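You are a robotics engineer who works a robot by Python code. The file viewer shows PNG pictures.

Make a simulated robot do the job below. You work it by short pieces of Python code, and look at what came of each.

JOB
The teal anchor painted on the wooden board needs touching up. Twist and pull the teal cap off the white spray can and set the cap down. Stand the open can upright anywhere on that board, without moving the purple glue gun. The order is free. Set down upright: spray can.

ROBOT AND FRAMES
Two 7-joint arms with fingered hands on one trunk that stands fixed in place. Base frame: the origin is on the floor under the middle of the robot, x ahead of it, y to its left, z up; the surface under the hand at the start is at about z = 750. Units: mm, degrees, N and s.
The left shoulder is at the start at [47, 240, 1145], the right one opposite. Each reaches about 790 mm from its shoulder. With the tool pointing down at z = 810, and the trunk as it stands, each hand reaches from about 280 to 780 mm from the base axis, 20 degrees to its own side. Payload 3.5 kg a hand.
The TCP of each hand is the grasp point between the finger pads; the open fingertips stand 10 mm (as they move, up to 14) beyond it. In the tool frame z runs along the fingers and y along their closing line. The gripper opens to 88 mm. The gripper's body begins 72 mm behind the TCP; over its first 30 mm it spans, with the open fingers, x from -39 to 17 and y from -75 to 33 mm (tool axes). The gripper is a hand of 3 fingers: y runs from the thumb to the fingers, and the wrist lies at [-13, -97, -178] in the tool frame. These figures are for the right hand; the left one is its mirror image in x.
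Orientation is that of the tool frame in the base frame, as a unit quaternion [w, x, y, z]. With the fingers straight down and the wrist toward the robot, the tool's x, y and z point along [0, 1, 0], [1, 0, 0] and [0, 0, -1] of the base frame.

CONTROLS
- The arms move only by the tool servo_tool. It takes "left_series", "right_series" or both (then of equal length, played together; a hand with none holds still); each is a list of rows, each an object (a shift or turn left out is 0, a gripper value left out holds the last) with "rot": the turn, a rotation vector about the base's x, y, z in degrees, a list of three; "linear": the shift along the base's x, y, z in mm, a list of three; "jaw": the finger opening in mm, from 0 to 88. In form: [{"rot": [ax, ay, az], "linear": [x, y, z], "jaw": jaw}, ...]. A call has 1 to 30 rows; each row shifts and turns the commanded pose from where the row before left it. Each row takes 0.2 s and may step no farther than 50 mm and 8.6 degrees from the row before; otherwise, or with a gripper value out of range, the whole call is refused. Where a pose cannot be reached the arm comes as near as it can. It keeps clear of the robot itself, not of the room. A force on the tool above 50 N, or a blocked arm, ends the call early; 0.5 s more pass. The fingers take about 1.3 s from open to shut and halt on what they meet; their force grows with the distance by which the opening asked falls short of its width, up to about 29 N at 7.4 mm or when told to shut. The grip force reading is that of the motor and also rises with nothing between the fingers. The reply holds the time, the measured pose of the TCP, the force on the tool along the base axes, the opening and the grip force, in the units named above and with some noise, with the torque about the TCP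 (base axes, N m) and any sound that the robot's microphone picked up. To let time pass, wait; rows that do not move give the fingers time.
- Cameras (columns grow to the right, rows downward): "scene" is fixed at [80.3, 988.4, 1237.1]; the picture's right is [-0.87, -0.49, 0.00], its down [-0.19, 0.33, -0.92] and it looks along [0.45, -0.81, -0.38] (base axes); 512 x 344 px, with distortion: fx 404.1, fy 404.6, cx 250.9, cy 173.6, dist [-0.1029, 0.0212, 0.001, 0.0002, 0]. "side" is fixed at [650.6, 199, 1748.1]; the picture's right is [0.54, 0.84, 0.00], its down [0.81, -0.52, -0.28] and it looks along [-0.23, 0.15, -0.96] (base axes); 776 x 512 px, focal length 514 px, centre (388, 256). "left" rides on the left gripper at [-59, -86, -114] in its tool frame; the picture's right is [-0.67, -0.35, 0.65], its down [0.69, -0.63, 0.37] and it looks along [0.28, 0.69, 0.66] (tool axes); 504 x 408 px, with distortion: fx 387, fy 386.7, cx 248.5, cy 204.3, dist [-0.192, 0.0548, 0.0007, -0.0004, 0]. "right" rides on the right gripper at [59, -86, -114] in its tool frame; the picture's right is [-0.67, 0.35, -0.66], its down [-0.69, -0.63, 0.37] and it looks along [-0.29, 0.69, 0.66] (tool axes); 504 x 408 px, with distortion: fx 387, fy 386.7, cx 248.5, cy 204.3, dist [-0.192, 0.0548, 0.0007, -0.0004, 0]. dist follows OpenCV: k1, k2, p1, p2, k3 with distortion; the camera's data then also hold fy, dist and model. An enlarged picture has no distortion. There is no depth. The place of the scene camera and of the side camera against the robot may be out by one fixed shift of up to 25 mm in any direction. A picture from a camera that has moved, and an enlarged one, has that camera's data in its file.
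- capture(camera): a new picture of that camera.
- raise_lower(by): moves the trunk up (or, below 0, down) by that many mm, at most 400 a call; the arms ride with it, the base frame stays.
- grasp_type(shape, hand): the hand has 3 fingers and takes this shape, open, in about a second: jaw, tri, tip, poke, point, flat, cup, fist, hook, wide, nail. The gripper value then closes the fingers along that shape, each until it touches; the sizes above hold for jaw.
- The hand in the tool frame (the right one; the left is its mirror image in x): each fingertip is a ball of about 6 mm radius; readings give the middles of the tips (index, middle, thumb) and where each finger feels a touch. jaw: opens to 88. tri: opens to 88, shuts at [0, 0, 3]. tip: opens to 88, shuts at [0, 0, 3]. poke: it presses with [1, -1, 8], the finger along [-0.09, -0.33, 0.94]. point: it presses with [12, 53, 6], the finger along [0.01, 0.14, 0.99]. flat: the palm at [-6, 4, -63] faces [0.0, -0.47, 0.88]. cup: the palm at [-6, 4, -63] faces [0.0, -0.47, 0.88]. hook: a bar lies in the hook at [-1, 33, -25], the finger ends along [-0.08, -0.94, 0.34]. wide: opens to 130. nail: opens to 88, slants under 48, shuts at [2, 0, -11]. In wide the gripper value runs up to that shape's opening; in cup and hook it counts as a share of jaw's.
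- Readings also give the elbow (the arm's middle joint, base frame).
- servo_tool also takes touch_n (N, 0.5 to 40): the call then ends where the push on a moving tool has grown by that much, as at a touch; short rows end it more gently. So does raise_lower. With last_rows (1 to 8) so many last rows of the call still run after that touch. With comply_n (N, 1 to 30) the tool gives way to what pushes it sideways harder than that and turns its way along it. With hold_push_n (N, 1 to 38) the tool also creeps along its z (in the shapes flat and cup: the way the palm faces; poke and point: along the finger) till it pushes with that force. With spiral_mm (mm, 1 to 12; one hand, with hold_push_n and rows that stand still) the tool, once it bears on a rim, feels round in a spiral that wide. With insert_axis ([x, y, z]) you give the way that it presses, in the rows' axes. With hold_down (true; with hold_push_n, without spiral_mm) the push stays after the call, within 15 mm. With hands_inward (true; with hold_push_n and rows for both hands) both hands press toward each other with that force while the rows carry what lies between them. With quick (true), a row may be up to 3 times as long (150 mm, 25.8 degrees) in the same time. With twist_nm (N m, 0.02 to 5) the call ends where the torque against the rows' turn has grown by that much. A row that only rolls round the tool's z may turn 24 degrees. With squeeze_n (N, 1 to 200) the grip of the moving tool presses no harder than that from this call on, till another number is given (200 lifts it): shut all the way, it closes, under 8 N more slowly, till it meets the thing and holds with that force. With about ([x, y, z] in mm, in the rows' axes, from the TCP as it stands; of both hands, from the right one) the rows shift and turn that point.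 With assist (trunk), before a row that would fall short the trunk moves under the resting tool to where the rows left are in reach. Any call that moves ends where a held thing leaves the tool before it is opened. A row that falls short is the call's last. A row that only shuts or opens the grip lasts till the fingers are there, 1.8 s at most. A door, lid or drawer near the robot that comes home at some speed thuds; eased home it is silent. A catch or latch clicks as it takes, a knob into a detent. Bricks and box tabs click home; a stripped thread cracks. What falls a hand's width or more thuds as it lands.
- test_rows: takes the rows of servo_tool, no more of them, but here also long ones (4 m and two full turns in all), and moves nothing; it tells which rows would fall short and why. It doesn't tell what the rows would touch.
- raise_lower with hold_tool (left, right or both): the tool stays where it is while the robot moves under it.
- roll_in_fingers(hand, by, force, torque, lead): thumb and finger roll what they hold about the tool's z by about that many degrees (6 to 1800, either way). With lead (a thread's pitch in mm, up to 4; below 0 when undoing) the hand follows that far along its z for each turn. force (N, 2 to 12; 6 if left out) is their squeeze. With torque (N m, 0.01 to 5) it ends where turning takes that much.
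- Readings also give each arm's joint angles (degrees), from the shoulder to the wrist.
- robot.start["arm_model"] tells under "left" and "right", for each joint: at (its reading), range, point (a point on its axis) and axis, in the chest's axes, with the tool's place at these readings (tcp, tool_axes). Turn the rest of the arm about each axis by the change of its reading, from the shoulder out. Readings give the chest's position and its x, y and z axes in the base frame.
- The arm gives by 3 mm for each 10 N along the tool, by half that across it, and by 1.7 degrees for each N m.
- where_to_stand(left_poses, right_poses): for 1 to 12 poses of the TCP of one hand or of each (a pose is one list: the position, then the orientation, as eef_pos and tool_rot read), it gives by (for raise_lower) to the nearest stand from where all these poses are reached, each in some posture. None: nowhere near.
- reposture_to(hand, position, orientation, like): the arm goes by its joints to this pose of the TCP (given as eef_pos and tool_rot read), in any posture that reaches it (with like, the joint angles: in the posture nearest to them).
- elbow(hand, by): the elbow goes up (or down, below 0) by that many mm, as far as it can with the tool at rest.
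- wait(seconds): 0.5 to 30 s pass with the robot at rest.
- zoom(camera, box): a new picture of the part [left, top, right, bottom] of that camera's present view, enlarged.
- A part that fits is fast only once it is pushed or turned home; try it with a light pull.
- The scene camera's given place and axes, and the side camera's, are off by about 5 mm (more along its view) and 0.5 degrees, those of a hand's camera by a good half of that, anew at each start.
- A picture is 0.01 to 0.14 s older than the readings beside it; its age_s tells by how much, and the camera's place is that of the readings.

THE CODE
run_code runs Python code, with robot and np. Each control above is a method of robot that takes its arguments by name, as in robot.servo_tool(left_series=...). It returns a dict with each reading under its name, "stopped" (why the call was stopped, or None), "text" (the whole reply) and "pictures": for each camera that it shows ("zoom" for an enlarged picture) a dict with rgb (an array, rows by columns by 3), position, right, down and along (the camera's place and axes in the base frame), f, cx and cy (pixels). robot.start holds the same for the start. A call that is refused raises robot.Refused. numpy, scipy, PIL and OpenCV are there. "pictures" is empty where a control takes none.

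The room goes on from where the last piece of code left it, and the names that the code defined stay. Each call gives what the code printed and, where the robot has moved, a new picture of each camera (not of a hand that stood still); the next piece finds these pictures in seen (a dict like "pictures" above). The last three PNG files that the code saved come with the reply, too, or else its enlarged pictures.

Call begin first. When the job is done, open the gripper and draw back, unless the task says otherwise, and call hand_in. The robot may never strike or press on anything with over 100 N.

Request:
begin()

```text
The code runs in /workdir/runs/start0.
time_s: 0.0
left_eef_pos: [387.0, 431.5, 1084.3]
left_tool_rot: [0.0, 0.706, 0.708, -0.001]
left_wrist_force: [-0.1, 0.1, -0.4]
left_wrist_torque: [-0.03, -0.02, -0.02]
left_gripper_width: 87.7
left_finger_force: 0.1
left_shape: jaw
left_fingertips: [[-5.5, 48.1, 1.6], [9.4, 50.1, 2.6], [0.1, -49.9, 1.4]]
left_joint angles: [-14.5, 86.8, 47.9, 121.8, 114.5, -95.6, 55.6]
left_elbow: [44.8, 543.3, 1148.1]
right_eef_pos: [466.9, 20.6, 1139.3]
right_tool_rot: [-0.001, 0.707, 0.708, 0.0]
right_wrist_force: [-0.8, 0.1, 0.2]
right_wrist_torque: [0.01, 0.02, 0.01]
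right_gripper_width: 87.3
right_finger_force: 0.1
right_shape: jaw
right_fingertips: [[5.2, 49.3, 2.1], [-9.4, 49.3, 2.8], [-0.4, -50.3, -0.1]]
right_joint angles: [133.0, 42.9, -91.0, 104.4, -118.3, 91.3, -116.3]
right_elbow: [307.5, -275.3, 1359.2]
trunk travel left (down, up): [-225.0, 230.0]
chest position: [13.4, 2.2, 1148.3]
chest axes: [[0.9899, 0.0002, -0.1421], [-0.0004, 1.0, -0.0016], [0.1421, 0.0017, 0.9899]]
at 0 s; pictures: scene, right, left, side
```

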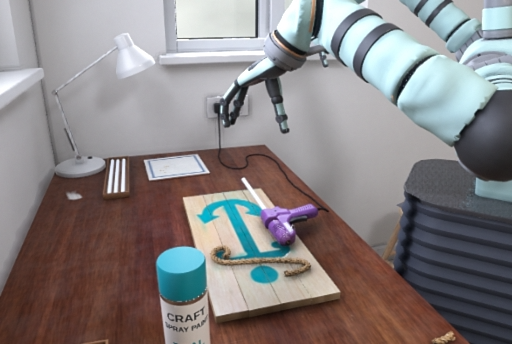

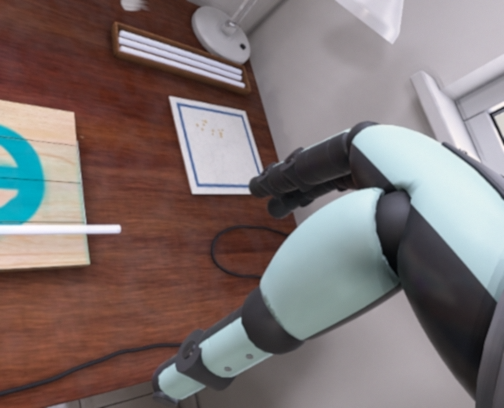

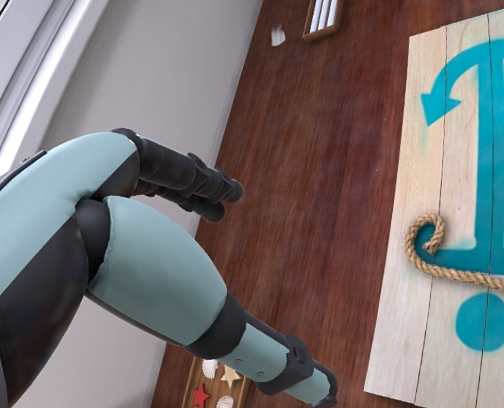

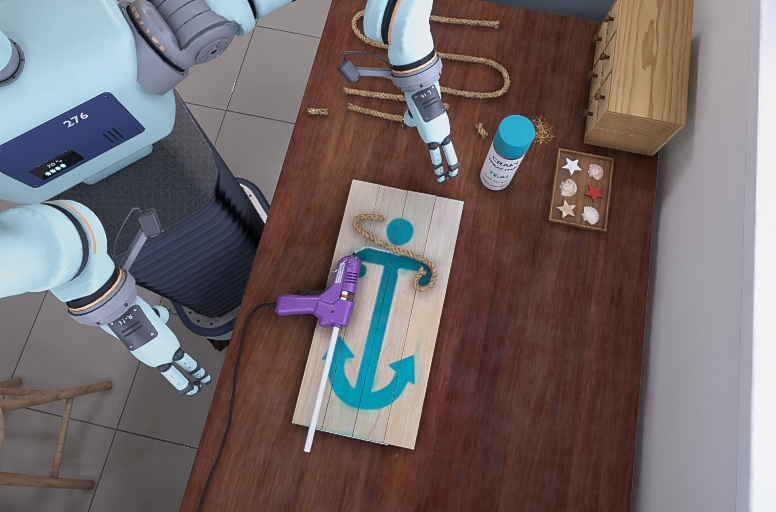

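```python
import numpy as np, json
from PIL import Image
print(robot.start.keys())
for k,v in robot.start['pictures'].items():
    print(k,{a:(b if a!='rgb' else b.shape) for a,b in v.items()})
print(json.dumps(robot.start['arm_model'],default=str))
z=robot.zoom(camera='side',box=[440,90,580,210])
Image.fromarray(z['pictures']['zoom']['rgb']).save('z1.png')
print({a:b for a,b in z['pictures']['zoom'].items() if a!='rgb'})
z2=robot.zoom(camera='scene',box=[110,224,290,344])
Image.fromarray(z2['pictures']['zoom']['rgb']).save('z2.png')
z3=robot.zoom(camera='side',box=[200,160,560,470])
Image.fromarray(z3['pictures']['zoom']['rgb']).save('z3.png')
```

```text
dict_keys(['stopped', 'text', 'time_s', 'left_eef_pos', 'left_tool_rot', 'left_wrist_force', 'left_wrist_torque', 'left_gripper_width', 'left_finger_force', 'left_shape', 'left_fingertips', 'left_joint angles', 'left_elbow', 'right_eef_pos', 'right_tool_rot', 'right_wrist_force', 'right_wrist_torque', 'right_gripper_width', 'right_finger_force', 'right_shape', 'right_fingertips', 'right_joint angles', 'right_elbow', 'trunk travel left (down, up)', 'chest position', 'chest axes', 'pictures', 'arm_model'])
scene {'position': array([  80.3,  988.4, 1237.1]), 'right': array([-0.8715, -0.4904,  0.    ]), 'down': array([-0.1865,  0.3314, -0.9249]), 'along': array([ 0.4536, -0.806 , -0.3802]), 'f': 404.1, 'cx': 250.9, 'cy': 173.6, 'fy': 404.6, 'dist': array([-0.1029,  0.0212,  0.001 ,  0.0002,  0.    ]), 'model': 'radial', 'age_s': 0.057, 'rgb': (344, 512, 3)}
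right {'position': array([ 380.8,   78.4, 1253. ]), 'right': array([ 0.3505, -0.6688,  0.6557]), 'down': array([-0.6306, -0.6862, -0.3626]), 'along': array([ 0.6925, -0.2863, -0.6622]), 'f': 387.0, 'cx': 248.5, 'cy': 204.3, 'fy': 386.7, 'dist': array([-0.192 ,  0.0548,  0.0007, -0.0004,  0.    ]), 'model': 'radial', 'age_s': 0.032, 'rgb': (408, 504, 3)}
left {'position': array([ 300.5,  373.4, 1198.7]), 'right': array([-0.3477, -0.6713, -0.6546]), 'down': array([-0.6307,  0.684 , -0.3665]), 'along': array([ 0.6937,  0.2854, -0.6612]), 'f': 387.0, 'cx': 248.5, 'cy': 204.3, 'fy': 386.7, 'dist': array([-0.192 ,  0.0548,  0.0007, -0.0004,  0.    ]), 'model': 'radial', 'age_s': 0.052, 'rgb': (408, 504, 3)}
side {'position': array([ 650.6,  199. , 1748.1]), 'right': array([0.5382, 0.8428, 0.    ]), 'down': array([ 0.8099, -0.5171, -0.2768]), 'along': array([-0.2333,  0.149 , -0.9609]), 'f': 513.7, 'cx': 388.0, 'cy': 256.0, 'age_s': 0.066, 'rgb': (512, 776, 3)}
{"left": {"at": [-14.51, 86.83, 47.87, 121.79, 114.52, -95.65, 55.56], "range": [[-66.0, 170.0], [-23.0, 147.0], [-147.0, 147.0], [2.0, 144.0], [-164.0, 164.0], [-164.0, 164.0], [-172.0, 172.0]], "point": [[37.1, 171.1, 1.2], [32.1, 238.3, 1.9], [24.2, 328.2, -2.0], [29.6, 540.8, 5.1], [108.1, 526.3, 58.2], [252.9, 440.3, 155.3], [292.0, 440.4, 116.6]], "axis": [[0.0009, -0.9549, -0.2971], [0.9686, 0.0747, -0.237], [0.0873, -0.9952, 0.0433], [0.5623, 0.0134, -0.8268], [-0.745, 0.4422, -0.4995], [-0.8575, -0.4902, -0.1564], [-0.7103, -0.0026, 0.7039]], "slides": [false, false, false, false, false, false, false], "tcp": [374.3, 428.2, -6.8], "tool_axes": [[-0.001, 1.0, 0.0026], [0.9896, 0.0006, 0.1436], [0.1436, 0.0027, -0.9896]]}, "right": {"at": [132.98, 42.89, -90.99, 104.36, -118.26, 91.27, -116.32], "range": [[-66.0,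 170.0], [-23.0, 147.0], [-147.0, 147.0], [2.0, 144.0], [-164.0, 164.0], [-164.0, 164.0], [-172.0, 172.0]], "point": [[37.2, -174.9, 0.6], [51.7, -232.4, 32.6], [111.1, -253.6, 97.3], [259.2, -275.6, 248.4], [294.2, -186.3, 252.8], [324.4, 2.8, 219.5], [363.4, 2.9, 180.7]], "axis": [[-0.0005, -0.9558, 0.294], [0.6834, -0.2149, -0.6977], [0.6576, -0.2338, 0.7162], [-0.6779, 0.2313, 0.6979], [0.1554, 0.9729, -0.1715], [-0.1924, 0.3858, -0.9023], [0.7096, 0.0026, -0.7046]], "slides": [false, false, false, false, false, false, false], "tcp": [445.6, 16.0, 57.3], "tool_axes": [[-0.0012, 1.0, 0.0024], [0.9898, 0.0009, 0.1427], [0.1427, 0.0026, -0.9898]]}}
{'position': array([ 650.6,  199. , 1748.1]), 'right': array([0.5382, 0.8428, 0.    ]), 'down': array([ 0.8099, -0.5171, -0.2768]), 'along': array([-0.2333,  0.149 , -0.9609]), 'f': 2191.6, 'cx': -132.5, 'cy': 708.3, 'age_s': 0.066}
at 0 s; pictures: z1.png, z2.png, z3.png
```

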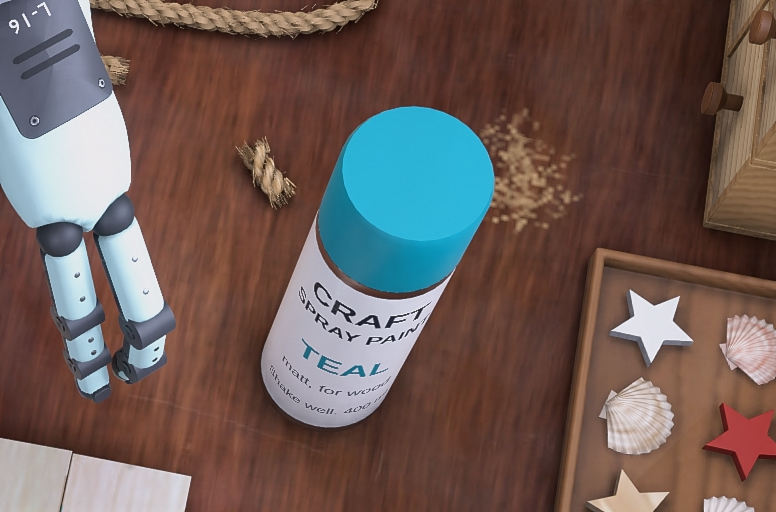

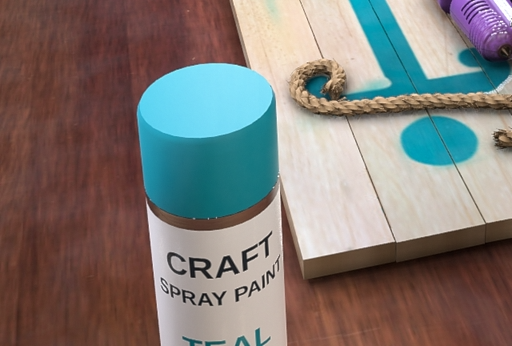

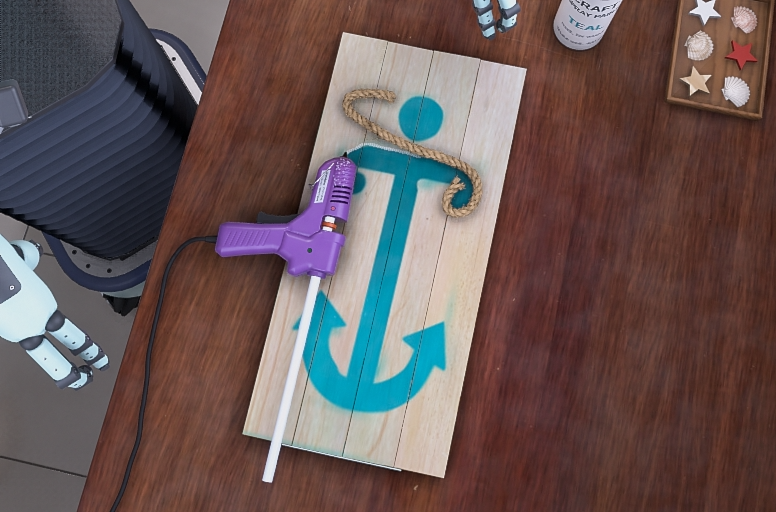

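```python
import cv2
from scipy.spatial.transform import Rotation as R
np.set_printoptions(precision=1,suppress=True)
def ray(c,u,v):
    fy=c.get('fy',c['f'])
    if 'dist' in c and c['dist'] is not None:
        K=np.array([[c['f'],0,c['cx']],[0,fy,c['cy']],[0,0,1]])
        p=cv2.undistortPointsIter(np.array([[[u,v]]],float),K,np.array(c['dist'],float),None,None,(3,100,1e-9))[0,0]
    else: p=np.array([(u-c['cx'])/c['f'],(v-c['cy'])/fy])
    d=p[0]*np.array(c['right'])+p[1]*np.array(c['down'])+np.array(c['along'])
    return np.array(c['position'],float),d/np.linalg.norm(d)
def onz(c,u,v,z):
    o,d=ray(c,u,v); return o+d*(z-o[2])/d[2]
def tri(*rs):
    A=np.zeros((3,3));b=np.zeros(3)
    for o,d in rs:
        M=np.eye(3)-np.outer(d,d);A+=M;b+=M@o
    p=np.linalg.solve(A,b)
    return p,[float(np.linalg.norm(np.cross(p-o,d))) for o,d in rs]
def proj(c,P):
    P=np.atleast_2d(P)-np.array(c['position'])
    X=np.stack([P@c['right'],P@c['down'],P@c['along']],1)
    fy=c.get('fy',c['f'])
    K=np.array([[c['f'],0,c['cx']],[0,fy,c['cy']],[0,0,1]])
    d=np.array(c['dist'],float) if 'dist' in c else np.zeros(5)
    return cv2.projectPoints(X,np.zeros(3),np.zeros(3),K,d)[0][:,0]
S=robot.start['pictures']
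Z1=z['pictures']['zoom'];Z2=z2['pictures']['zoom'];Z3=z3['pictures']['zoom']
print('cap top',tri(ray(Z1,418,173),ray(Z2,207,102)))
# board corners
for nm,a,b,c in [('far-left',(526,68),(216,316),None),('near-left',(343,32),(340,292),None),('far-right',(444,477),(183,197),(410,37)),('near-right',(243,434),(262,188),None)]:
    print(nm,tri(ray(Z3,*a),ray(S['scene'],*b)))
print('far-right with hand',tri(ray(S['left'],410,37),ray(S['right'],75,112)),tri(ray(Z3,444,477),ray(S['left'],410,37),ray(S['right'],75,112)))
print('far-left with hand',tri(ray(Z3,526,68),ray(S['left'],364,391)))
print('near-right with hand',tri(ray(Z3,243,434),ray(S['right'],90,264)))
print('can base',onz(Z1,322,368,750))
for nm,p in dict(t1=(335,0),t2=(180,512),t3=(660,155),t4=(632,512),tray1=(558,149),tray2=(549,221),tray3=(607,231),dr=(585,144),dr2=(652,155),bit=(481,130),bit2=(318,111),rope=(508,80),rope2=(405,120),dust=(541,130)).items():
    print(nm,onz(S['side'],*p,750))
```

```text
cap top (array([379.5, 644.9, 930. ]), [0.09154621041386857, 0.09154621041378076])
far-left (array([394.6, 549.6, 754.7]), [0.8131823846102759, 0.8131823846101105])
near-left (array([229.4, 382. , 752.9]), [2.0693678603357757, 2.0693678603358374])
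far-right (array([742.7, 196.9, 749.5]), [0.42380794195661975, 0.42380794195678584])
near-right (array([582.6,  30.9, 747.1]), [0.7197163578659049, 0.7197163578659848])
far-right with hand (array([757.5, 189.3, 768.3]), [0.6603730189744779, 0.6603730189746193]) (array([742.9, 192.5, 782.2]), [5.480901608999812, 2.45477540631564, 7.447307015281989])
far-left with hand (array([401.6, 538.9, 784.5]), [0.30081690116665794, 0.3008169011668085])
near-right with hand (array([586.4,  32. , 786.5]), [5.860537101261121, 5.860537101261098])
can base [381.5 638.4 750. ]
t1 [-189.2  586.8  750. ]
t2 [ 607.4 -209.7  750. ]
t3 [532.2 966.4 750. ]
t4 [1037.5  463.9  750. ]
tray1 [403.2 790.9 750. ]
tray2 [523.7 674.1 750. ]
tray3 [605. 761. 750.]
dr [425.1 847.3 750. ]
dr2 [522.9 951.9 750. ]
bit [276.7 677.8 750. ]
bit2 [ 45.4 402.6 750. ]
rope [206.8 801.8 750. ]
rope2 [167.2 551.8 750. ]
dust [347.  787.9 750. ]
at 0 s; pictures: none, as the robot has not moved
```

```python
last=dict(robot.start)
def upd(r):
    global last
    for k,v in r.items():
        if k not in('pictures',): last[k]=v
    return r
def q2R(q): return R.from_quat([q[1],q[2],q[3],q[0]])
def R2q(r):
    q=r.as_quat(); return [float(q[3]),float(q[0]),float(q[1]),float(q[2])]
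def pose(h): return np.array(last[h+'_eef_pos'],float),q2R(last[h+'_tool_rot'])
def sideR(head,tilt=0,hand='left'):
    a=np.radians(head);t=np.radians(tilt)
    zz=np.array([np.cos(a)*np.cos(t),np.sin(a)*np.cos(t),-np.sin(t)])
    yy=np.array([-np.sin(a),np.cos(a),0.])
    if hand=='right': yy=-yy
    return R.from_matrix(np.stack([np.cross(yy,zz),yy,zz],1))
def downR(head):
    a=np.radians(head)
    yy=np.array([np.cos(a),np.sin(a),0.]);zz=np.array([0,0,-1.])
    return R.from_matrix(np.stack([np.cross(yy,zz),yy,zz],1))
def rows_to(p0,r0,p1,r1,step=30,astep=6,jaw=None):
    d=np.array(p1,float)-p0; rv=np.degrees((r1*r0.inv()).as_rotvec())
    n=int(max(1,np.ceil(np.linalg.norm(d)/step),np.ceil(np.linalg.norm(rv)/astep)))
    rows=[{'linear':(d/n).tolist(),'rot':(rv/n).tolist()} for i in range(n)]
    if jaw is not None:
        for r_ in rows: r_['jaw']=jaw
    return rows
def show(h):
    p,r=pose(h)
    print(h,'p',p,'z',np.round(r.as_matrix()[:,2],3).tolist(),'y',np.round(r.as_matrix()[:,1],3).tolist(),'F',last[h+'_wrist_force'],'T',last[h+'_wrist_torque'],'w',last[h+'_gripper_width'],'g',last[h+'_finger_force'],'q',last[h+'_joint angles'],'elb',last[h+'_elbow'])
def move(h,p1,r1=None,step=30,astep=6,jaw=None,**kw):
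    p0,r0=pose(h)
    rows=rows_to(p0,r0,p1,r1 if r1 is not None else r0,step,astep,jaw)
    for i in range(0,len(rows),30):
        r=upd(robot.servo_tool(**{h+'_series':rows[i:i+30]},**kw))
        if r['stopped']: print('STOPPED',r['stopped']);break
    show(h)
    return r
def test(h,way):
    p0,r0=pose(h);rows=[]
    for p1,r1 in way:
        rows+=rows_to(p0,r0,p1,r1,1e4,170);p0,r0=np.array(p1,float),r1
    r=robot.test_rows(**{h+'_series':rows});print(r['text'])
for u,v in [(364,391),(410,37)]: print(onz(S['left'],u,v,768))
for u,v in [(75,112),(90,264)]: print(onz(S['right'],u,v,768))
can=np.array([394,637,845.])
for hd in (0,20,40):
    Rg=sideR(hd);zz=Rg.as_matrix()[:,2]
    print('heading',hd)
    test('left',[(can-130*zz+[0,0,170],Rg),(can-130*zz,Rg),(can,Rg),(can+[0,0,100],Rg),([480,150,945],sideR(-55)),([600,260,945],sideR(-40)),([600,260,865],sideR(-40))])
for p,hd in [([480,150,1030],30),([480,150,950],30),([600,150,950],35),([600,260,950],40),([550,200,950],40)]:
    print(p,hd);test('right',[(p,downR(hd))])
```

```text
[405.6 545.8 768. ]
[756.9 189.2 768. ]
[758.5 189.7 768. ]
[595.6  24.1 768. ]
heading 0
every row is in reach
left fingertips at the last pose, as now bent (base frame): [[632.0, 295.0, 872.0], [633.0, 296.0, 858.0], [567.0, 220.0, 867.0]]
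heading 20
every row is in reach
left fingertips at the last pose, as now bent (base frame): [[632.0, 295.0, 872.0], [633.0, 296.0, 858.0], [567.0, 220.0, 867.0]]
heading 40
left hand would fall short: row 1, 2, 3 (row 1: joint 1, 4 at its end (1 is at the shoulder); short by 99.0 mm and 86.0 degrees; another posture of the arm reaches the last pose; with assist the robot looks for a place from which the rows are in reach)
left fingertips at the last pose, as now bent (base frame): [[632.0, 295.0, 872.0], [633.0, 296.0, 858.0], [567.0, 220.0, 867.0]]
[480, 150, 1030] 30
every row is in reach
right fingertips at the last pose, as now bent (base frame): [[519.0, 177.0, 1029.0], [527.0, 165.0, 1028.0], [435.0, 123.0, 1030.0]]
[480, 150, 950] 30
every row is in reach
right fingertips at the last pose, as now bent (base frame): [[519.0, 177.0, 949.0], [527.0, 165.0, 948.0], [435.0, 123.0, 950.0]]
[600, 150, 950] 35
every row is in reach
right fingertips at the last pose, as now bent (base frame): [[636.0, 180.0, 949.0], [645.0, 169.0, 948.0], [558.0, 119.0, 950.0]]
[600, 260, 950] 40
right hand would fall short: row 1 (row 1: the arm is stretched; short by 48.0 mm and 6.0 degrees; no clear posture reaches the last pose from here; with assist the robot looks for a place from which the rows are in reach)
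right fingertips at the last pose, as now bent (base frame): [[633.0, 293.0, 949.0], [643.0, 283.0, 948.0], [560.0, 226.0, 950.0]]
[550, 200, 950] 40
every row is in reach
right fingertips at the last pose, as now bent (base frame): [[583.0, 233.0, 949.0], [593.0, 223.0, 948.0], [510.0, 166.0, 950.0]]
at 0 s; pictures: scene, side
```

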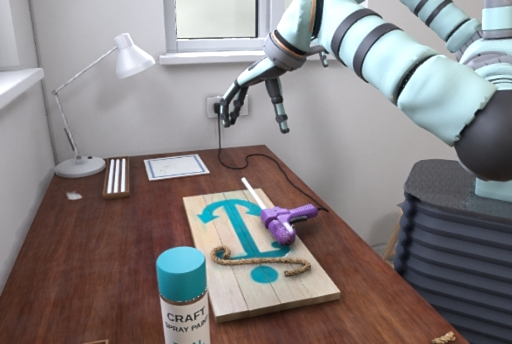

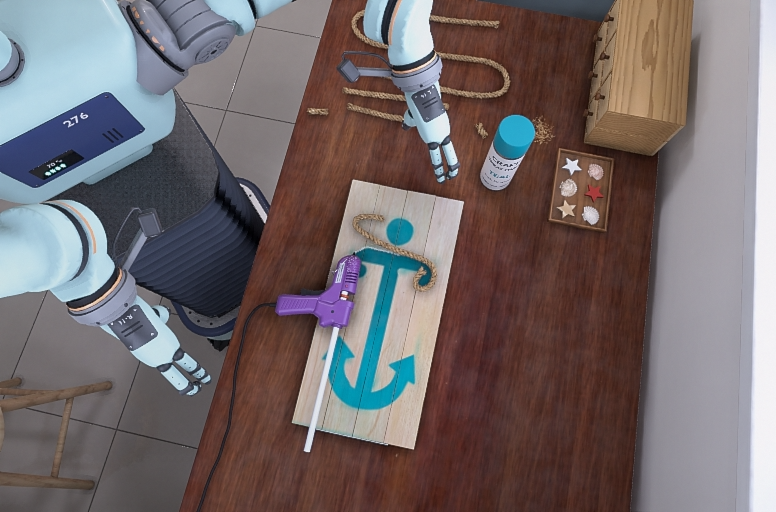

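```python
Rg=sideR(10);zz=Rg.as_matrix()[:,2]
pre=np.array([394,637,1030.])-140*zz
test('left',[(pre,Rg)])
r=move('left',pre,Rg,step=25,astep=6)
print(r['text'])
```

```text
every row is in reach
left fingertips at the last pose, as now bent (base frame): [[248.0, 660.0, 1037.0], [249.0, 662.0, 1023.0], [265.0, 563.0, 1032.0]]
left p [ 255.9  611.6 1030.4] z [0.984, 0.177, -0.004] y [-0.177, 0.984, 0.0] F [0.4, 0.6, 0.2] T [0.01, 0.0, 0.01] w 87.7 g 0.1 q [6.0, -0.9, 81.1, 135.6, 58.8, -60.4, 78.8] elb [48.8, 263.2, 842.0]
time_s: 4.7
left_eef_pos: [255.9, 611.6, 1030.4]
left_tool_rot: [0.703, -0.063, 0.706, 0.063]
left_wrist_force: [0.4, 0.6, 0.2]
left_wrist_torque: [0.01, 0.0, 0.01]
left_gripper_width: 87.7
left_finger_force: 0.1
left_shape: jaw
left_fingertips: [[-5.5, 48.1, 1.6], [9.4, 50.1, 2.6], [0.1, -49.9, 1.4]]
left_joint angles: [6.0, -0.9, 81.1, 135.6, 58.8, -60.4, 78.8]
left_elbow: [48.8, 263.2, 842.0]
right_eef_pos: [467.7, 19.1, 1138.7]
right_tool_rot: [-0.001, 0.707, 0.708, -0.002]
right_wrist_force: [-0.7, -0.4, 0.1]
right_wrist_torque: [-0.02, 0.0, -0.03]
right_gripper_width: 87.4
right_finger_force: 0.0
right_shape: jaw
right_fingertips: [[5.2, 49.3, 2.1], [-9.4, 49.3, 2.8], [-0.4, -50.3, -0.1]]
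right_joint angles: [133.0, 42.7, -91.0, 104.0, -118.2, 91.3, -116.6]
right_elbow: [304.6, -270.6, 1357.1]
left joints allow a turn about the tool's z of: [30.0, -60.0]
trunk travel left (down, up): [-225.0, 230.0]
chest position: [15.3, 1.2, 1147.4]
chest axes: [[0.9898, -0.0001, -0.1423], [0.0, 1.0, -0.001], [0.1423, 0.001, 0.9898]]
at 5 s; pictures: scene, left, side
```

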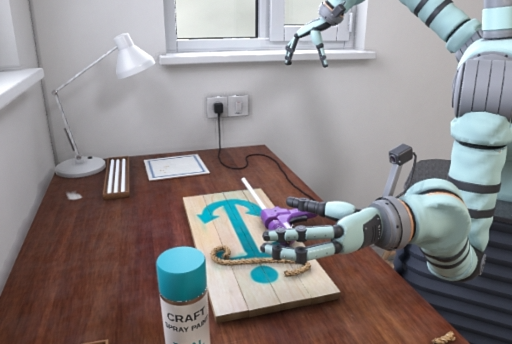

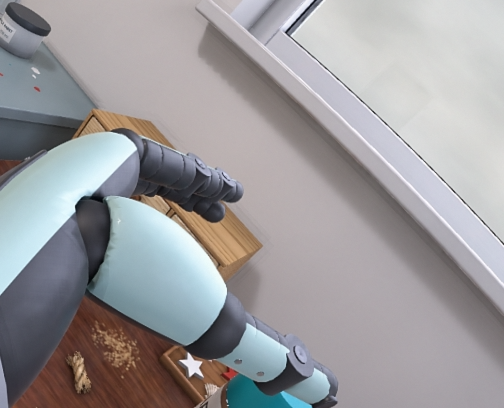

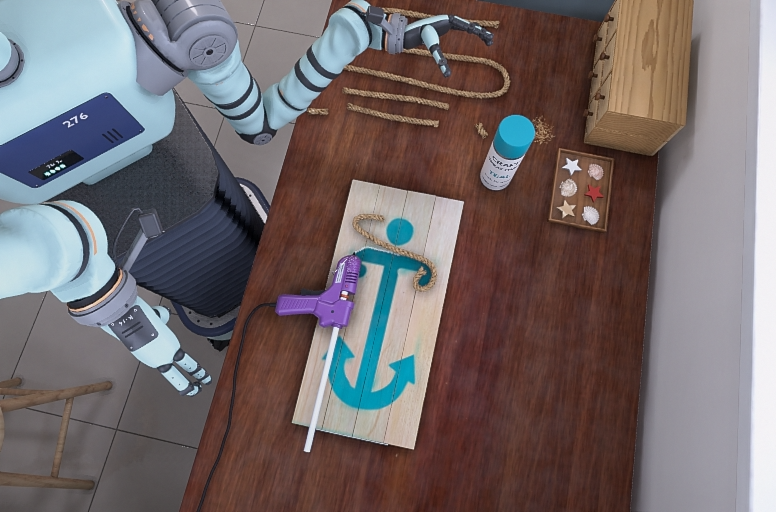

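```python
r=move('left',[256,612,900],Rg,step=20)
L1=robot.capture(camera='left')['pictures']['left']
Image.fromarray(L1['rgb']).resize((1008,816),Image.LANCZOS).save('l1.png')
print({a:b for a,b in L1.items() if a!='rgb'})
print(proj(L1,[[394,637,949],[394,637,750]]))
```

```text
left p [256.1 612.3 902.1] z [0.985, 0.173, 0.001] y [-0.173, 0.985, -0.002] F [0.6, -0.1, 0.2] T [-0.01, -0.02, 0.01] w 87.7 g 0.0 q [-18.9, -0.9, 52.6, 116.7, 49.3, -12.7, 68.9] elb [-73.0, 252.9, 869.1]
{'position': array([158.1, 508.5, 960.2]), 'right': array([ 0.7, -0.2,  0.7]), 'down': array([ 0.5, -0.6, -0.7]), 'along': array([ 0.5,  0.8, -0.3]), 'f': 387.0, 'cx': 248.5, 'cy': 204.3, 'fy': 386.7, 'dist': array([-0.2,  0.1,  0. , -0. ,  0. ]), 'model': 'radial', 'age_s': 0.037}
[[451.7 278.5]
 [242.9 433.9]]
at 7 s; pictures: scene, left, side, l1.png
```

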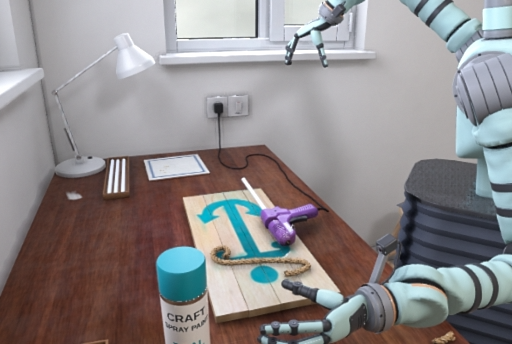

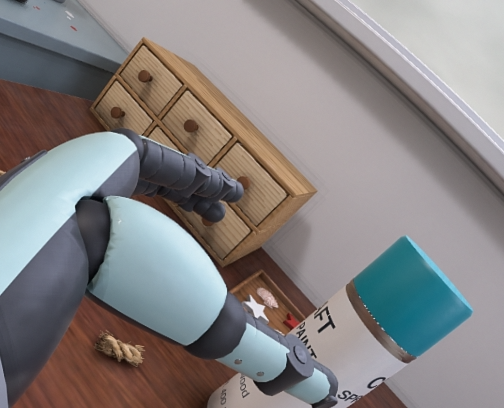

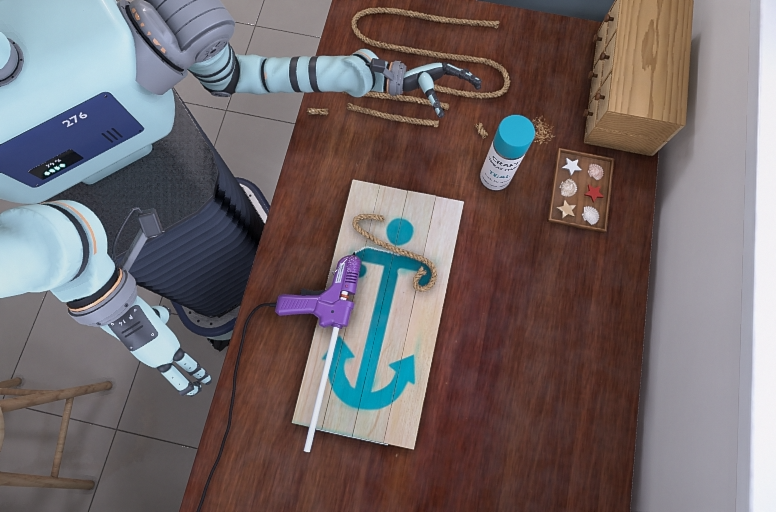

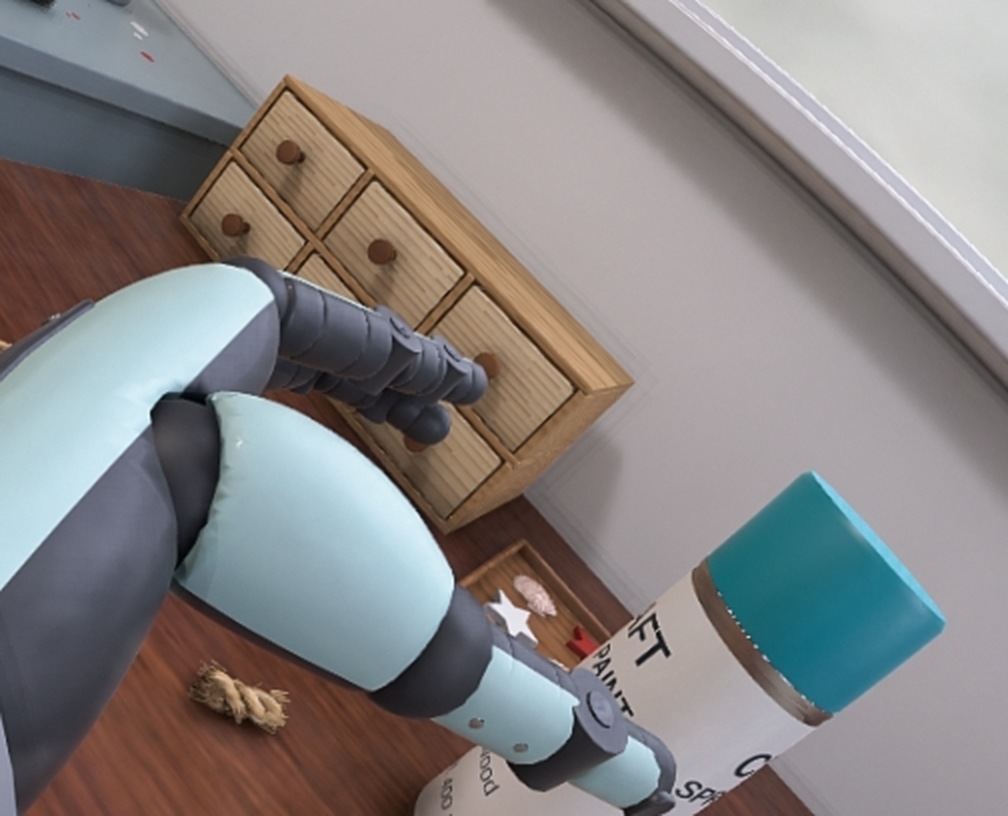

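```python
c0=np.array([379.5,644.9,930.])
pts=np.array([onz(Z1,*p,930) for p in [(342,165),(495,180),(412,106),(422,240)]])
print(pts,np.linalg.norm(pts[:,:2]-c0[:2],axis=1))
def bearing(c,u,v):
    o,d=ray(c,u,v);return np.degrees(np.arctan2(d[1],d[0])),d[2]/np.hypot(d[0],d[1])
for p in [(402,238),(353.5,280),(346,287),(300,327),(472,315),(417,355),(410,362),(384,381),(438.5,274)]:
    print(p,np.round(bearing(L1,*p),3).tolist())
for D in (63,64,65,66):
    b1=bearing(L1,353.5,280)[0];b2=bearing(L1,417,355)[0]
    dist=D/2/np.sin(np.radians(b1-b2)/2);bm=np.radians((b1+b2)/2)
    print(D,dist,L1['position'][:2]+dist*np.array([np.cos(bm),np.sin(bm)]),[round(L1['position'][2]+dist*bearing(L1,*p)[1],1) for p in [(438.5,274),(353.5,280),(417,355),(346,287),(410,362)]])
# fixed-camera shift from the fingertips
p,r_=pose('left');tips=p+r_.apply(np.array(last['left_fingertips']));print(tips)
zs=robot.zoom(camera='side',box=[400,50,520,130])['pictures']['zoom'];zc=robot.zoom(camera='scene',box=[240,264,360,344])['pictures']['zoom']
print(proj(zs,tips),proj(zc,tips))
Image.fromarray(zs['rgb']).save('a.png');Image.fromarray(zc['rgb']).save('b.png')
```

```text
[[359.4 620.4 930. ]
 [399.5 670.1 930. ]
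 [352.7 661.8 930. ]
 [405.5 627.9 930. ]] [31.6 32.2 31.6 31.1]
(402, 238) [37.196, -0.066]
(353.5, 280) [37.221, -0.228]
(346, 287) [37.151, -0.256]
(300, 327) [36.935, -0.426]
(472, 315) [23.225, -0.062]
(417, 355) [23.484, -0.223]
(410, 362) [23.288, -0.247]
(384, 381) [23.263, -0.329]
(438.5, 274) [30.178, -0.058]
63 263.4008997331419 [385.4 641.6] [np.float64(944.9), np.float64(900.0), np.float64(901.5), np.float64(892.9), np.float64(895.1)]
64 267.5818663955727 [389.  643.7] [np.float64(944.6), np.float64(899.1), np.float64(900.5), np.float64(891.8), np.float64(894.0)]
65 271.76283305800354 [392.6 645.8] [np.float64(944.4), np.float64(898.1), np.float64(899.6), np.float64(890.7), np.float64(893.0)]
66 275.94379972043436 [396.2 647.9] [np.float64(944.1), np.float64(897.2), np.float64(898.7), np.float64(889.7), np.float64(892.0)]
[[249.3 660.  907.5]
 [250.  662.1 892.6]
 [266.1 563.4 902.1]]
[[511.9 197.7]
 [510.5 226.1]
 [271.4 405.8]] [[ 97.2 213.5]
 [ 91.  259.1]
 [188.   30. ]]
at 7 s; pictures: a.png, b.png
```

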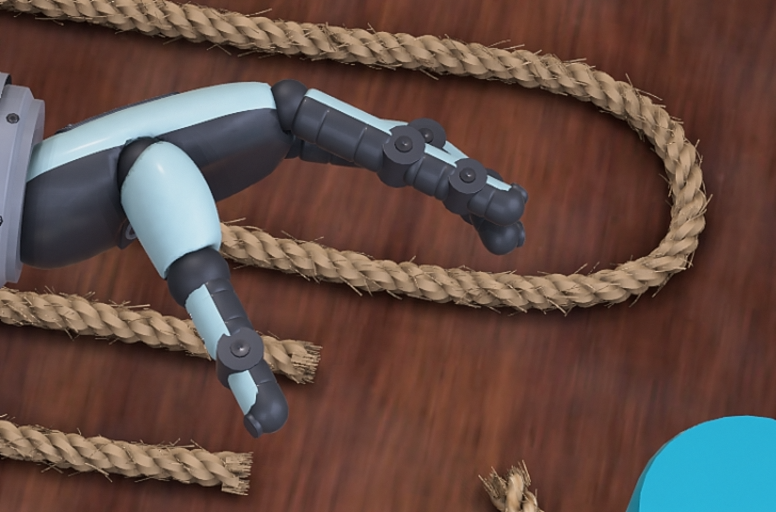

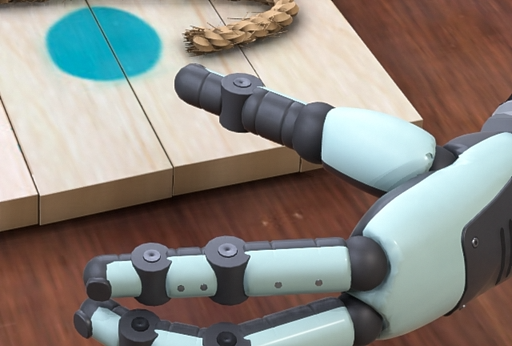

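```python
for t,a,b in zip(tips,[(505,208),(500,236),(268,412)],[(100,272),(93,318),(193,83)]):
    P,e=tri(ray(zs,*a),ray(zc,*b));print(P,t-P,e)
```

```text
[244.8 664.7 892.7] [ 4.5 -4.7 14.9] [0.8749662640040644, 0.8749662640040118]
[245.2 666.4 877.3] [ 4.8 -4.3 15.3] [1.494915808188475, 1.4949158081885214]
[260.7 568.5 886.2] [ 5.4 -5.1 15.8] [0.649252386602593, 0.6492523866026266]
at 7 s; pictures: none, as the robot has not moved
```

```python
SH=np.array([5,-4.7,15.3])
def fix(c):
    c=dict(c);c['position']=np.array(c['position'])+SH;return c
can=np.array([385,641,858.])
zz=Rg.as_matrix()[:,2]
move('left',can-120*zz,Rg,step=15)
r=move('left',can-45*zz,Rg,step=10,touch_n=3)
zs=robot.zoom(camera='side',box=[420,90,570,210])['pictures']['zoom']
Image.fromarray(zs['rgb']).save('a.png')
```

```text
left p [266.4 619.7 858.1] z [0.985, 0.173, 0.004] y [-0.173, 0.985, -0.002] F [-0.4, -0.2, -0.1] T [0.01, 0.02, -0.02] w 87.7 g 0.0 q [-20.5, 3.7, 45.0, 106.7, 48.4, 0.4, 64.4] elb [-80.0, 277.6, 870.9]
left p [342.  633.  857.2] z [0.985, 0.175, -0.008] y [-0.175, 0.985, 0.004] F [1.1, -0.3, 0.0] T [-0.03, -0.01, -0.01] w 87.7 g 0.0 q [-4.6, 3.4, 51.0, 100.8, 43.9, -7.6, 61.6] elb [2.2, 282.5, 845.9]
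at 12 s; pictures: scene, left, side, a.png
```

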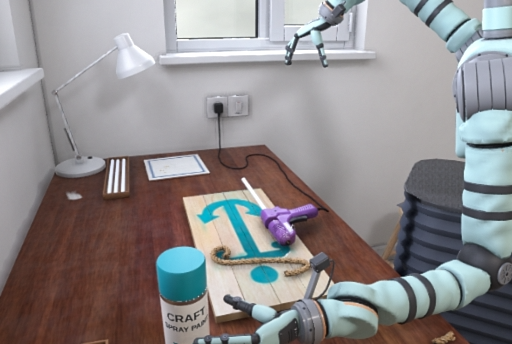

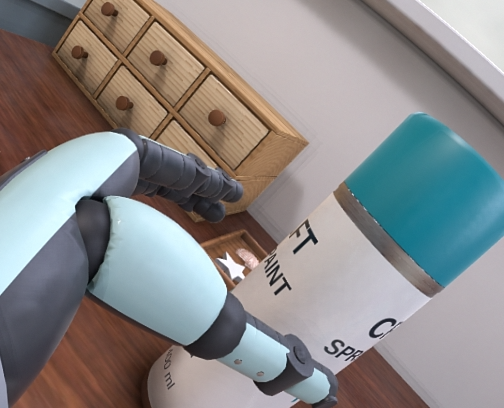

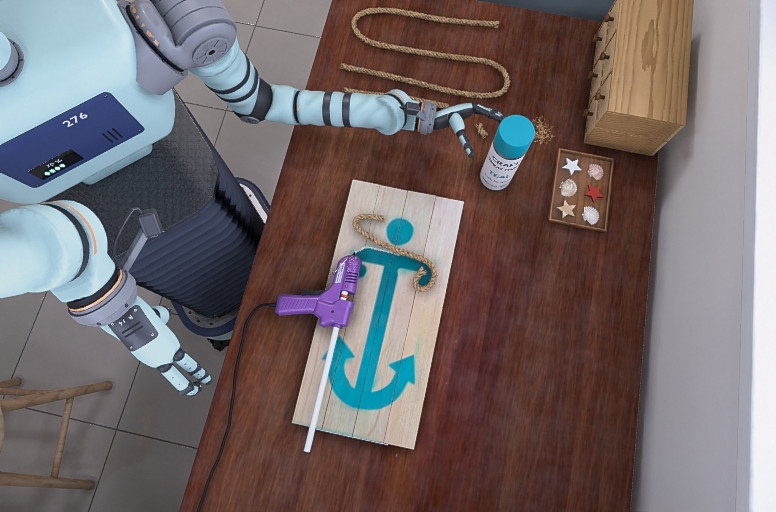

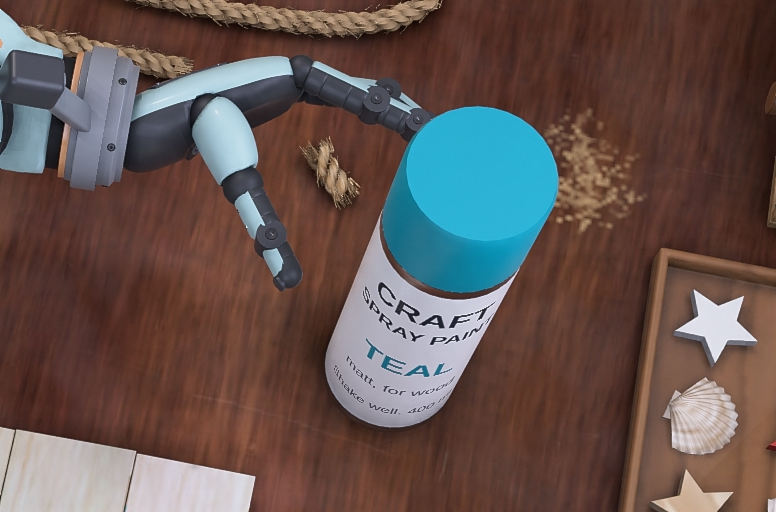

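```python
L2=seen['left']
bs=[]
for p in [(333,193),(290,236),(240,288),(432,297),(400,325),(360,359),(345,181),(444,287)]:
    b=bearing(L2,*p);bs.append(b[0]);print(p,np.round(b,3).tolist())
b1=np.mean(bs[:3]);b2=np.mean(bs[3:6])
for D in (63,64,65,66):
    dist=D/2/np.sin(np.radians(b1-b2)/2);bm=np.radians((b1+b2)/2)
    print(D,dist,L2['position'][:2]+dist*np.array([np.cos(bm),np.sin(bm)]))
```

```text
(333, 193) [48.786, -0.12]
(290, 236) [48.661, -0.282]
(240, 288) [48.163, -0.495]
(432, 297) [28.467, -0.115]
(400, 325) [28.275, -0.22]
(360, 359) [27.96, -0.357]
(345, 181) [48.807, -0.076]
(444, 287) [28.457, -0.078]
63 178.7247414399115 [384.3 639.5]
64 181.56164209768787 [386.5 641.2]
65 184.39854275546423 [388.7 643. ]
66 187.2354434132406 [391.  644.8]
at 12 s; pictures: none, as the robot has not moved
```

```python
can=np.array([386,641,858.])
r=move('left',can+6*zz,Rg,step=6,touch_n=2.5)
if not r['stopped']:
    r=upd(robot.servo_tool(left_series=[{'jaw':76},{'jaw':70},{},{}]))
    r=upd(robot.servo_tool(left_series=[{'jaw':0},{},{},{}],squeeze_n=7))
    print(r['text'])
```

```text
left p [390.2 641.9 858.4] z [0.985, 0.175, 0.001] y [-0.175, 0.985, -0.003] F [0.5, -0.1, -0.8] T [0.0, 0.03, -0.01] w 87.7 g 0.1 q [4.3, 5.2, 52.9, 94.5, 40.9, -8.3, 59.9] elb [51.2, 289.2, 846.2]
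time_s: 17.9
left_eef_pos: [389.9, 641.9, 858.4]
left_tool_rot: [0.705, -0.063, 0.704, 0.061]
left_wrist_force: [1.0, 0.0, 1.0]
left_mean force: [0.68, 0.18, 0.07]
left_wrist_torque: [-0.05, -0.04, -0.03]
left_gripper_width: 59.8
left_finger_force: 7.0
left_shape: jaw
left_fingertips: [[-4.3, 36.2, 3.2], [8.5, 38.0, 2.5], [0.1, -35.7, 2.4]]
left_touch: [[-5.1, 33.5, 2.1], [8.4, 32.5, 3.4], [-0.5, -32.7, 0.5]]
left_joint angles: [4.2, 5.2, 52.9, 94.6, 40.9, -8.4, 60.0]
left_elbow: [51.2, 289.2, 846.2]
right_eef_pos: [467.7, 19.1, 1138.7]
right_tool_rot: [-0.001, 0.707, 0.708, -0.002]
right_wrist_force: [0.2, 1.1, -0.5]
right_mean force: [-0.15, 0.06, 0.14]
right_wrist_torque: [-0.02, -0.02, -0.01]
right_gripper_width: 87.4
right_finger_force: 0.0
right_shape: jaw
right_fingertips: [[5.2, 49.3, 2.1], [-9.4, 49.3, 2.8], [-0.4, -50.3, -0.1]]
right_joint angles: [133.0, 42.7, -91.0, 104.1, -118.2, 91.3, -116.5]
right_elbow: [310.1, -273.8, 1358.0]
left joints allow a turn about the tool's z of: [260.0, -110.0]
trunk travel left (down, up): [-225.0, 230.0]
chest position: [15.2, 2.6, 1147.6]
chest axes: [[0.9899, -0.0002, -0.1419], [0.0, 1.0, -0.0012], [0.1419, 0.0012, 0.9899]]
at 18 s; pictures: scene, left, side
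```

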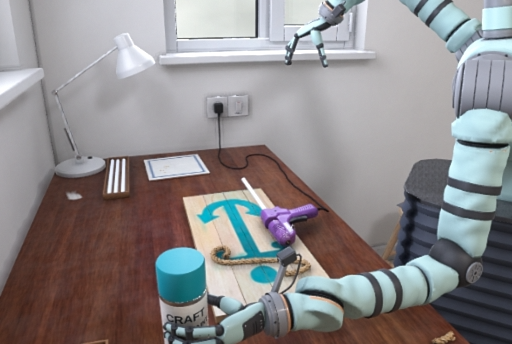

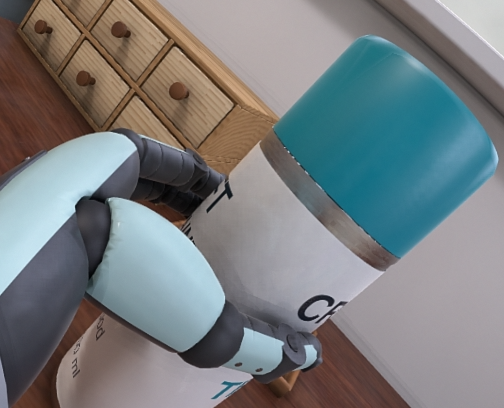

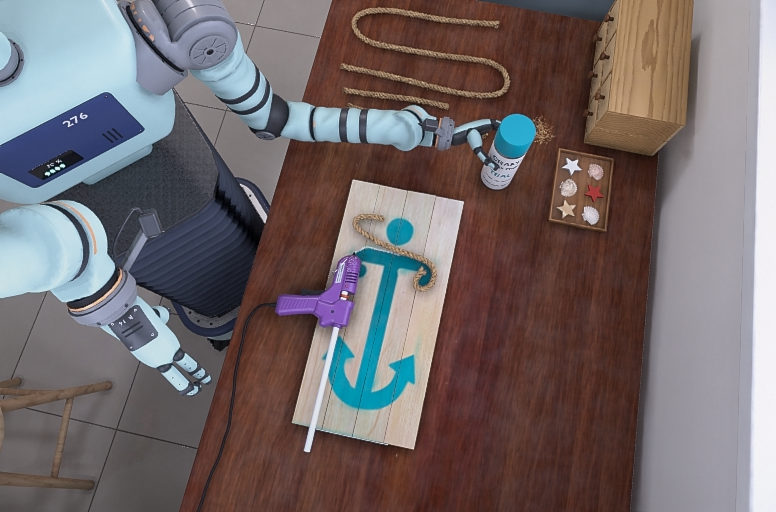

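```python
r=upd(robot.servo_tool(left_series=[{'jaw':0},{},{},{},{}],squeeze_n=200))
show('left');print(last['left_fingertips'],last.get('left_touch'))
p,_=pose('left')
r=move('left',p+[0,0,25],Rg,step=5)
r=upd(robot.wait(seconds=1));print(r['text'])
```

```text
left p [389.8 641.8 858.3] z [0.985, 0.173, 0.001] y [-0.173, 0.985, -0.004] F [1.6, -1.4, 0.4] T [-0.02, -0.02, 0.02] w 54.8 g 29.0 q [4.3, 5.2, 53.0, 94.6, 40.9, -8.4, 60.0] elb [51.2, 289.2, 846.2]
[[-5.9, 34.1, 3.2], [9.1, 36.3, 3.2], [-0.1, -33.8, 2.4]] [[-6.4, 32.7, 3.1], [8.6, 32.5, 3.0], [-1.2, -32.1, 0.1]]
left p [388.9 644.2 883.3] z [0.985, 0.173, 0.003] y [-0.173, 0.985, 0.007] F [0.0, 1.2, -3.9] T [-0.02, 0.01, -0.02] w 52.5 g 28.9 q [6.5, 4.0, 56.4, 99.1, 40.1, -14.5, 61.5] elb [61.8, 283.5, 843.6]
time_s: 21.5
left_eef_pos: [388.7, 643.7, 883.4]
left_tool_rot: [0.706, -0.059, 0.703, 0.064]
left_wrist_force: [-0.2, 0.1, -3.6]
left_mean force: [-0.23, -0.08, -3.39]
left_wrist_torque: [0.0, -0.02, 0.02]
left_gripper_width: 52.4
left_finger_force: 29.0
left_shape: jaw
left_fingertips: [[-5.9, 34.1, 3.2], [9.1, 36.3, 3.2], [-0.4, -33.6, 3.1]]
left_touch: [[-5.2, 33.7, 3.3], [9.2, 32.7, 2.6], [1.0, -30.9, 0.5]]
left_joint angles: [6.5, 3.9, 56.4, 99.2, 40.1, -14.5, 61.4]
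left_elbow: [61.8, 283.5, 843.6]
right_eef_pos: [467.8, 19.4, 1138.7]
right_tool_rot: [-0.001, 0.707, 0.708, -0.002]
right_wrist_force: [-0.3, 0.1, 0.5]
right_mean force: [-0.25, 0.05, 0.11]
right_wrist_torque: [0.02, -0.01, -0.01]
right_gripper_width: 87.4
right_finger_force: 0.0
right_shape: jaw
right_fingertips: [[5.2, 49.3, 2.1], [-9.4, 49.3, 2.8], [-0.4, -50.3, -0.1]]
right_joint angles: [133.0, 42.8, -91.0, 104.2, -118.2, 91.3, -116.4]
right_elbow: [306.5, -274.8, 1359.2]
trunk travel left (down, up): [-225.0, 230.0]
chest position: [14.0, 0.6, 1148.3]
chest axes: [[0.9899, -0.0002, -0.1421], [0.0, 1.0, -0.0017], [0.1421, 0.0017, 0.9899]]
at 21 s; pictures: scene, left, side
```

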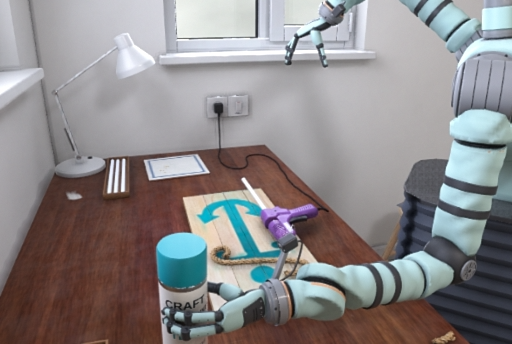

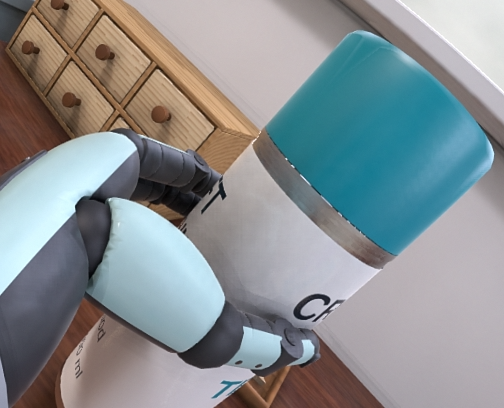

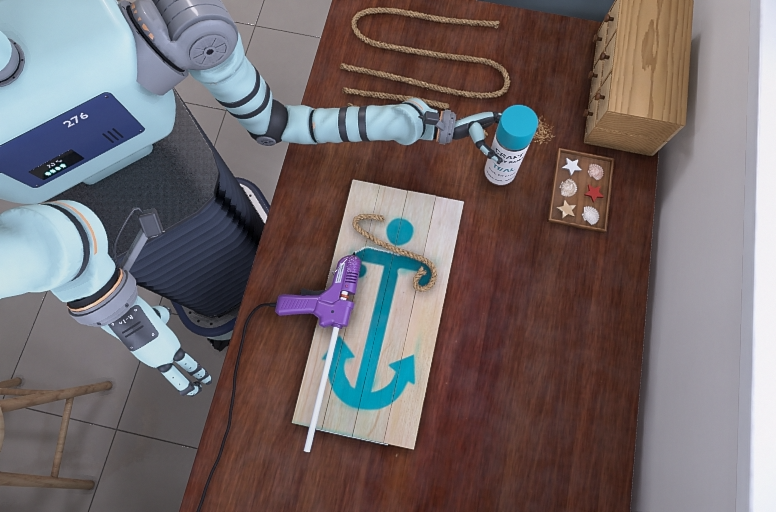

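```python
def topview(c,zp,x0=100,x1=900,y0=-250,y1=750,s=1.0,name='top.png',marks=()):
    xs=np.arange(x1,x0,-1/s);ys=np.arange(y1,y0,-1/s)
    Y,X=np.meshgrid(ys,xs)
    uv=proj(c,np.stack([X.ravel(),Y.ravel(),np.full(X.size,zp)],1)).reshape(X.shape+(2,)).astype(np.float32)
    im=cv2.remap(np.ascontiguousarray(c['rgb']),uv[...,0],uv[...,1],cv2.INTER_CUBIC)
    for x in range(int(np.ceil(x0/100)*100),x1,100):
        v=int((x1-x)*s);cv2.line(im,(0,v),(im.shape[1],v),(255,255,0),1);cv2.putText(im,'x%d'%x,(2,v-2),0,0.45,(255,255,0),1)
    for y in range(int(np.ceil(y0/100)*100),y1,100):
        u=int((y1-y)*s);cv2.line(im,(u,0),(u,im.shape[0]),(255,255,0),1);cv2.putText(im,'y%d'%y,(u+2,12),0,0.45,(255,255,0),1)
    for m in marks: cv2.circle(im,(int((y1-m[1])*s),int((x1-m[0])*s)),int(33*s),(0,255,0),1)
    Image.fromarray(im).save(name)
topview(fix(seen['side']),767,marks=[(320,195),(600,290)])
def fitcan(c,e1,e2,rad=32.5):
    # axis from the two silhouette lines
    def nrm(e):
        D=np.array([ray(c,*p)[1] for p in e]);return np.linalg.svd(D)[2][-1],D.mean(0)
    n1,m1=nrm(e1);n2,m2=nrm(e2)
    if n1@m2<0:n1=-n1
    if n2@m1<0:n2=-n2
    ax=np.cross(n1,n2);ax/=np.linalg.norm(ax);ax*=np.sign(ax[2])
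    P=np.linalg.solve(np.array([n1,n2,ax]),[rad,rad,0])+c['position']
    return P,ax
zl=robot.zoom(camera='scene',box=[120,220,300,344])['pictures']['zoom'];Image.fromarray(zl['rgb']).save('a.png')
zs=robot.zoom(camera='side',box=[430,90,580,200])['pictures']['zoom'];Image.fromarray(zs['rgb']).save('b.png')
```

```text
at 21 s; pictures: top.png, a.png, b.png
```

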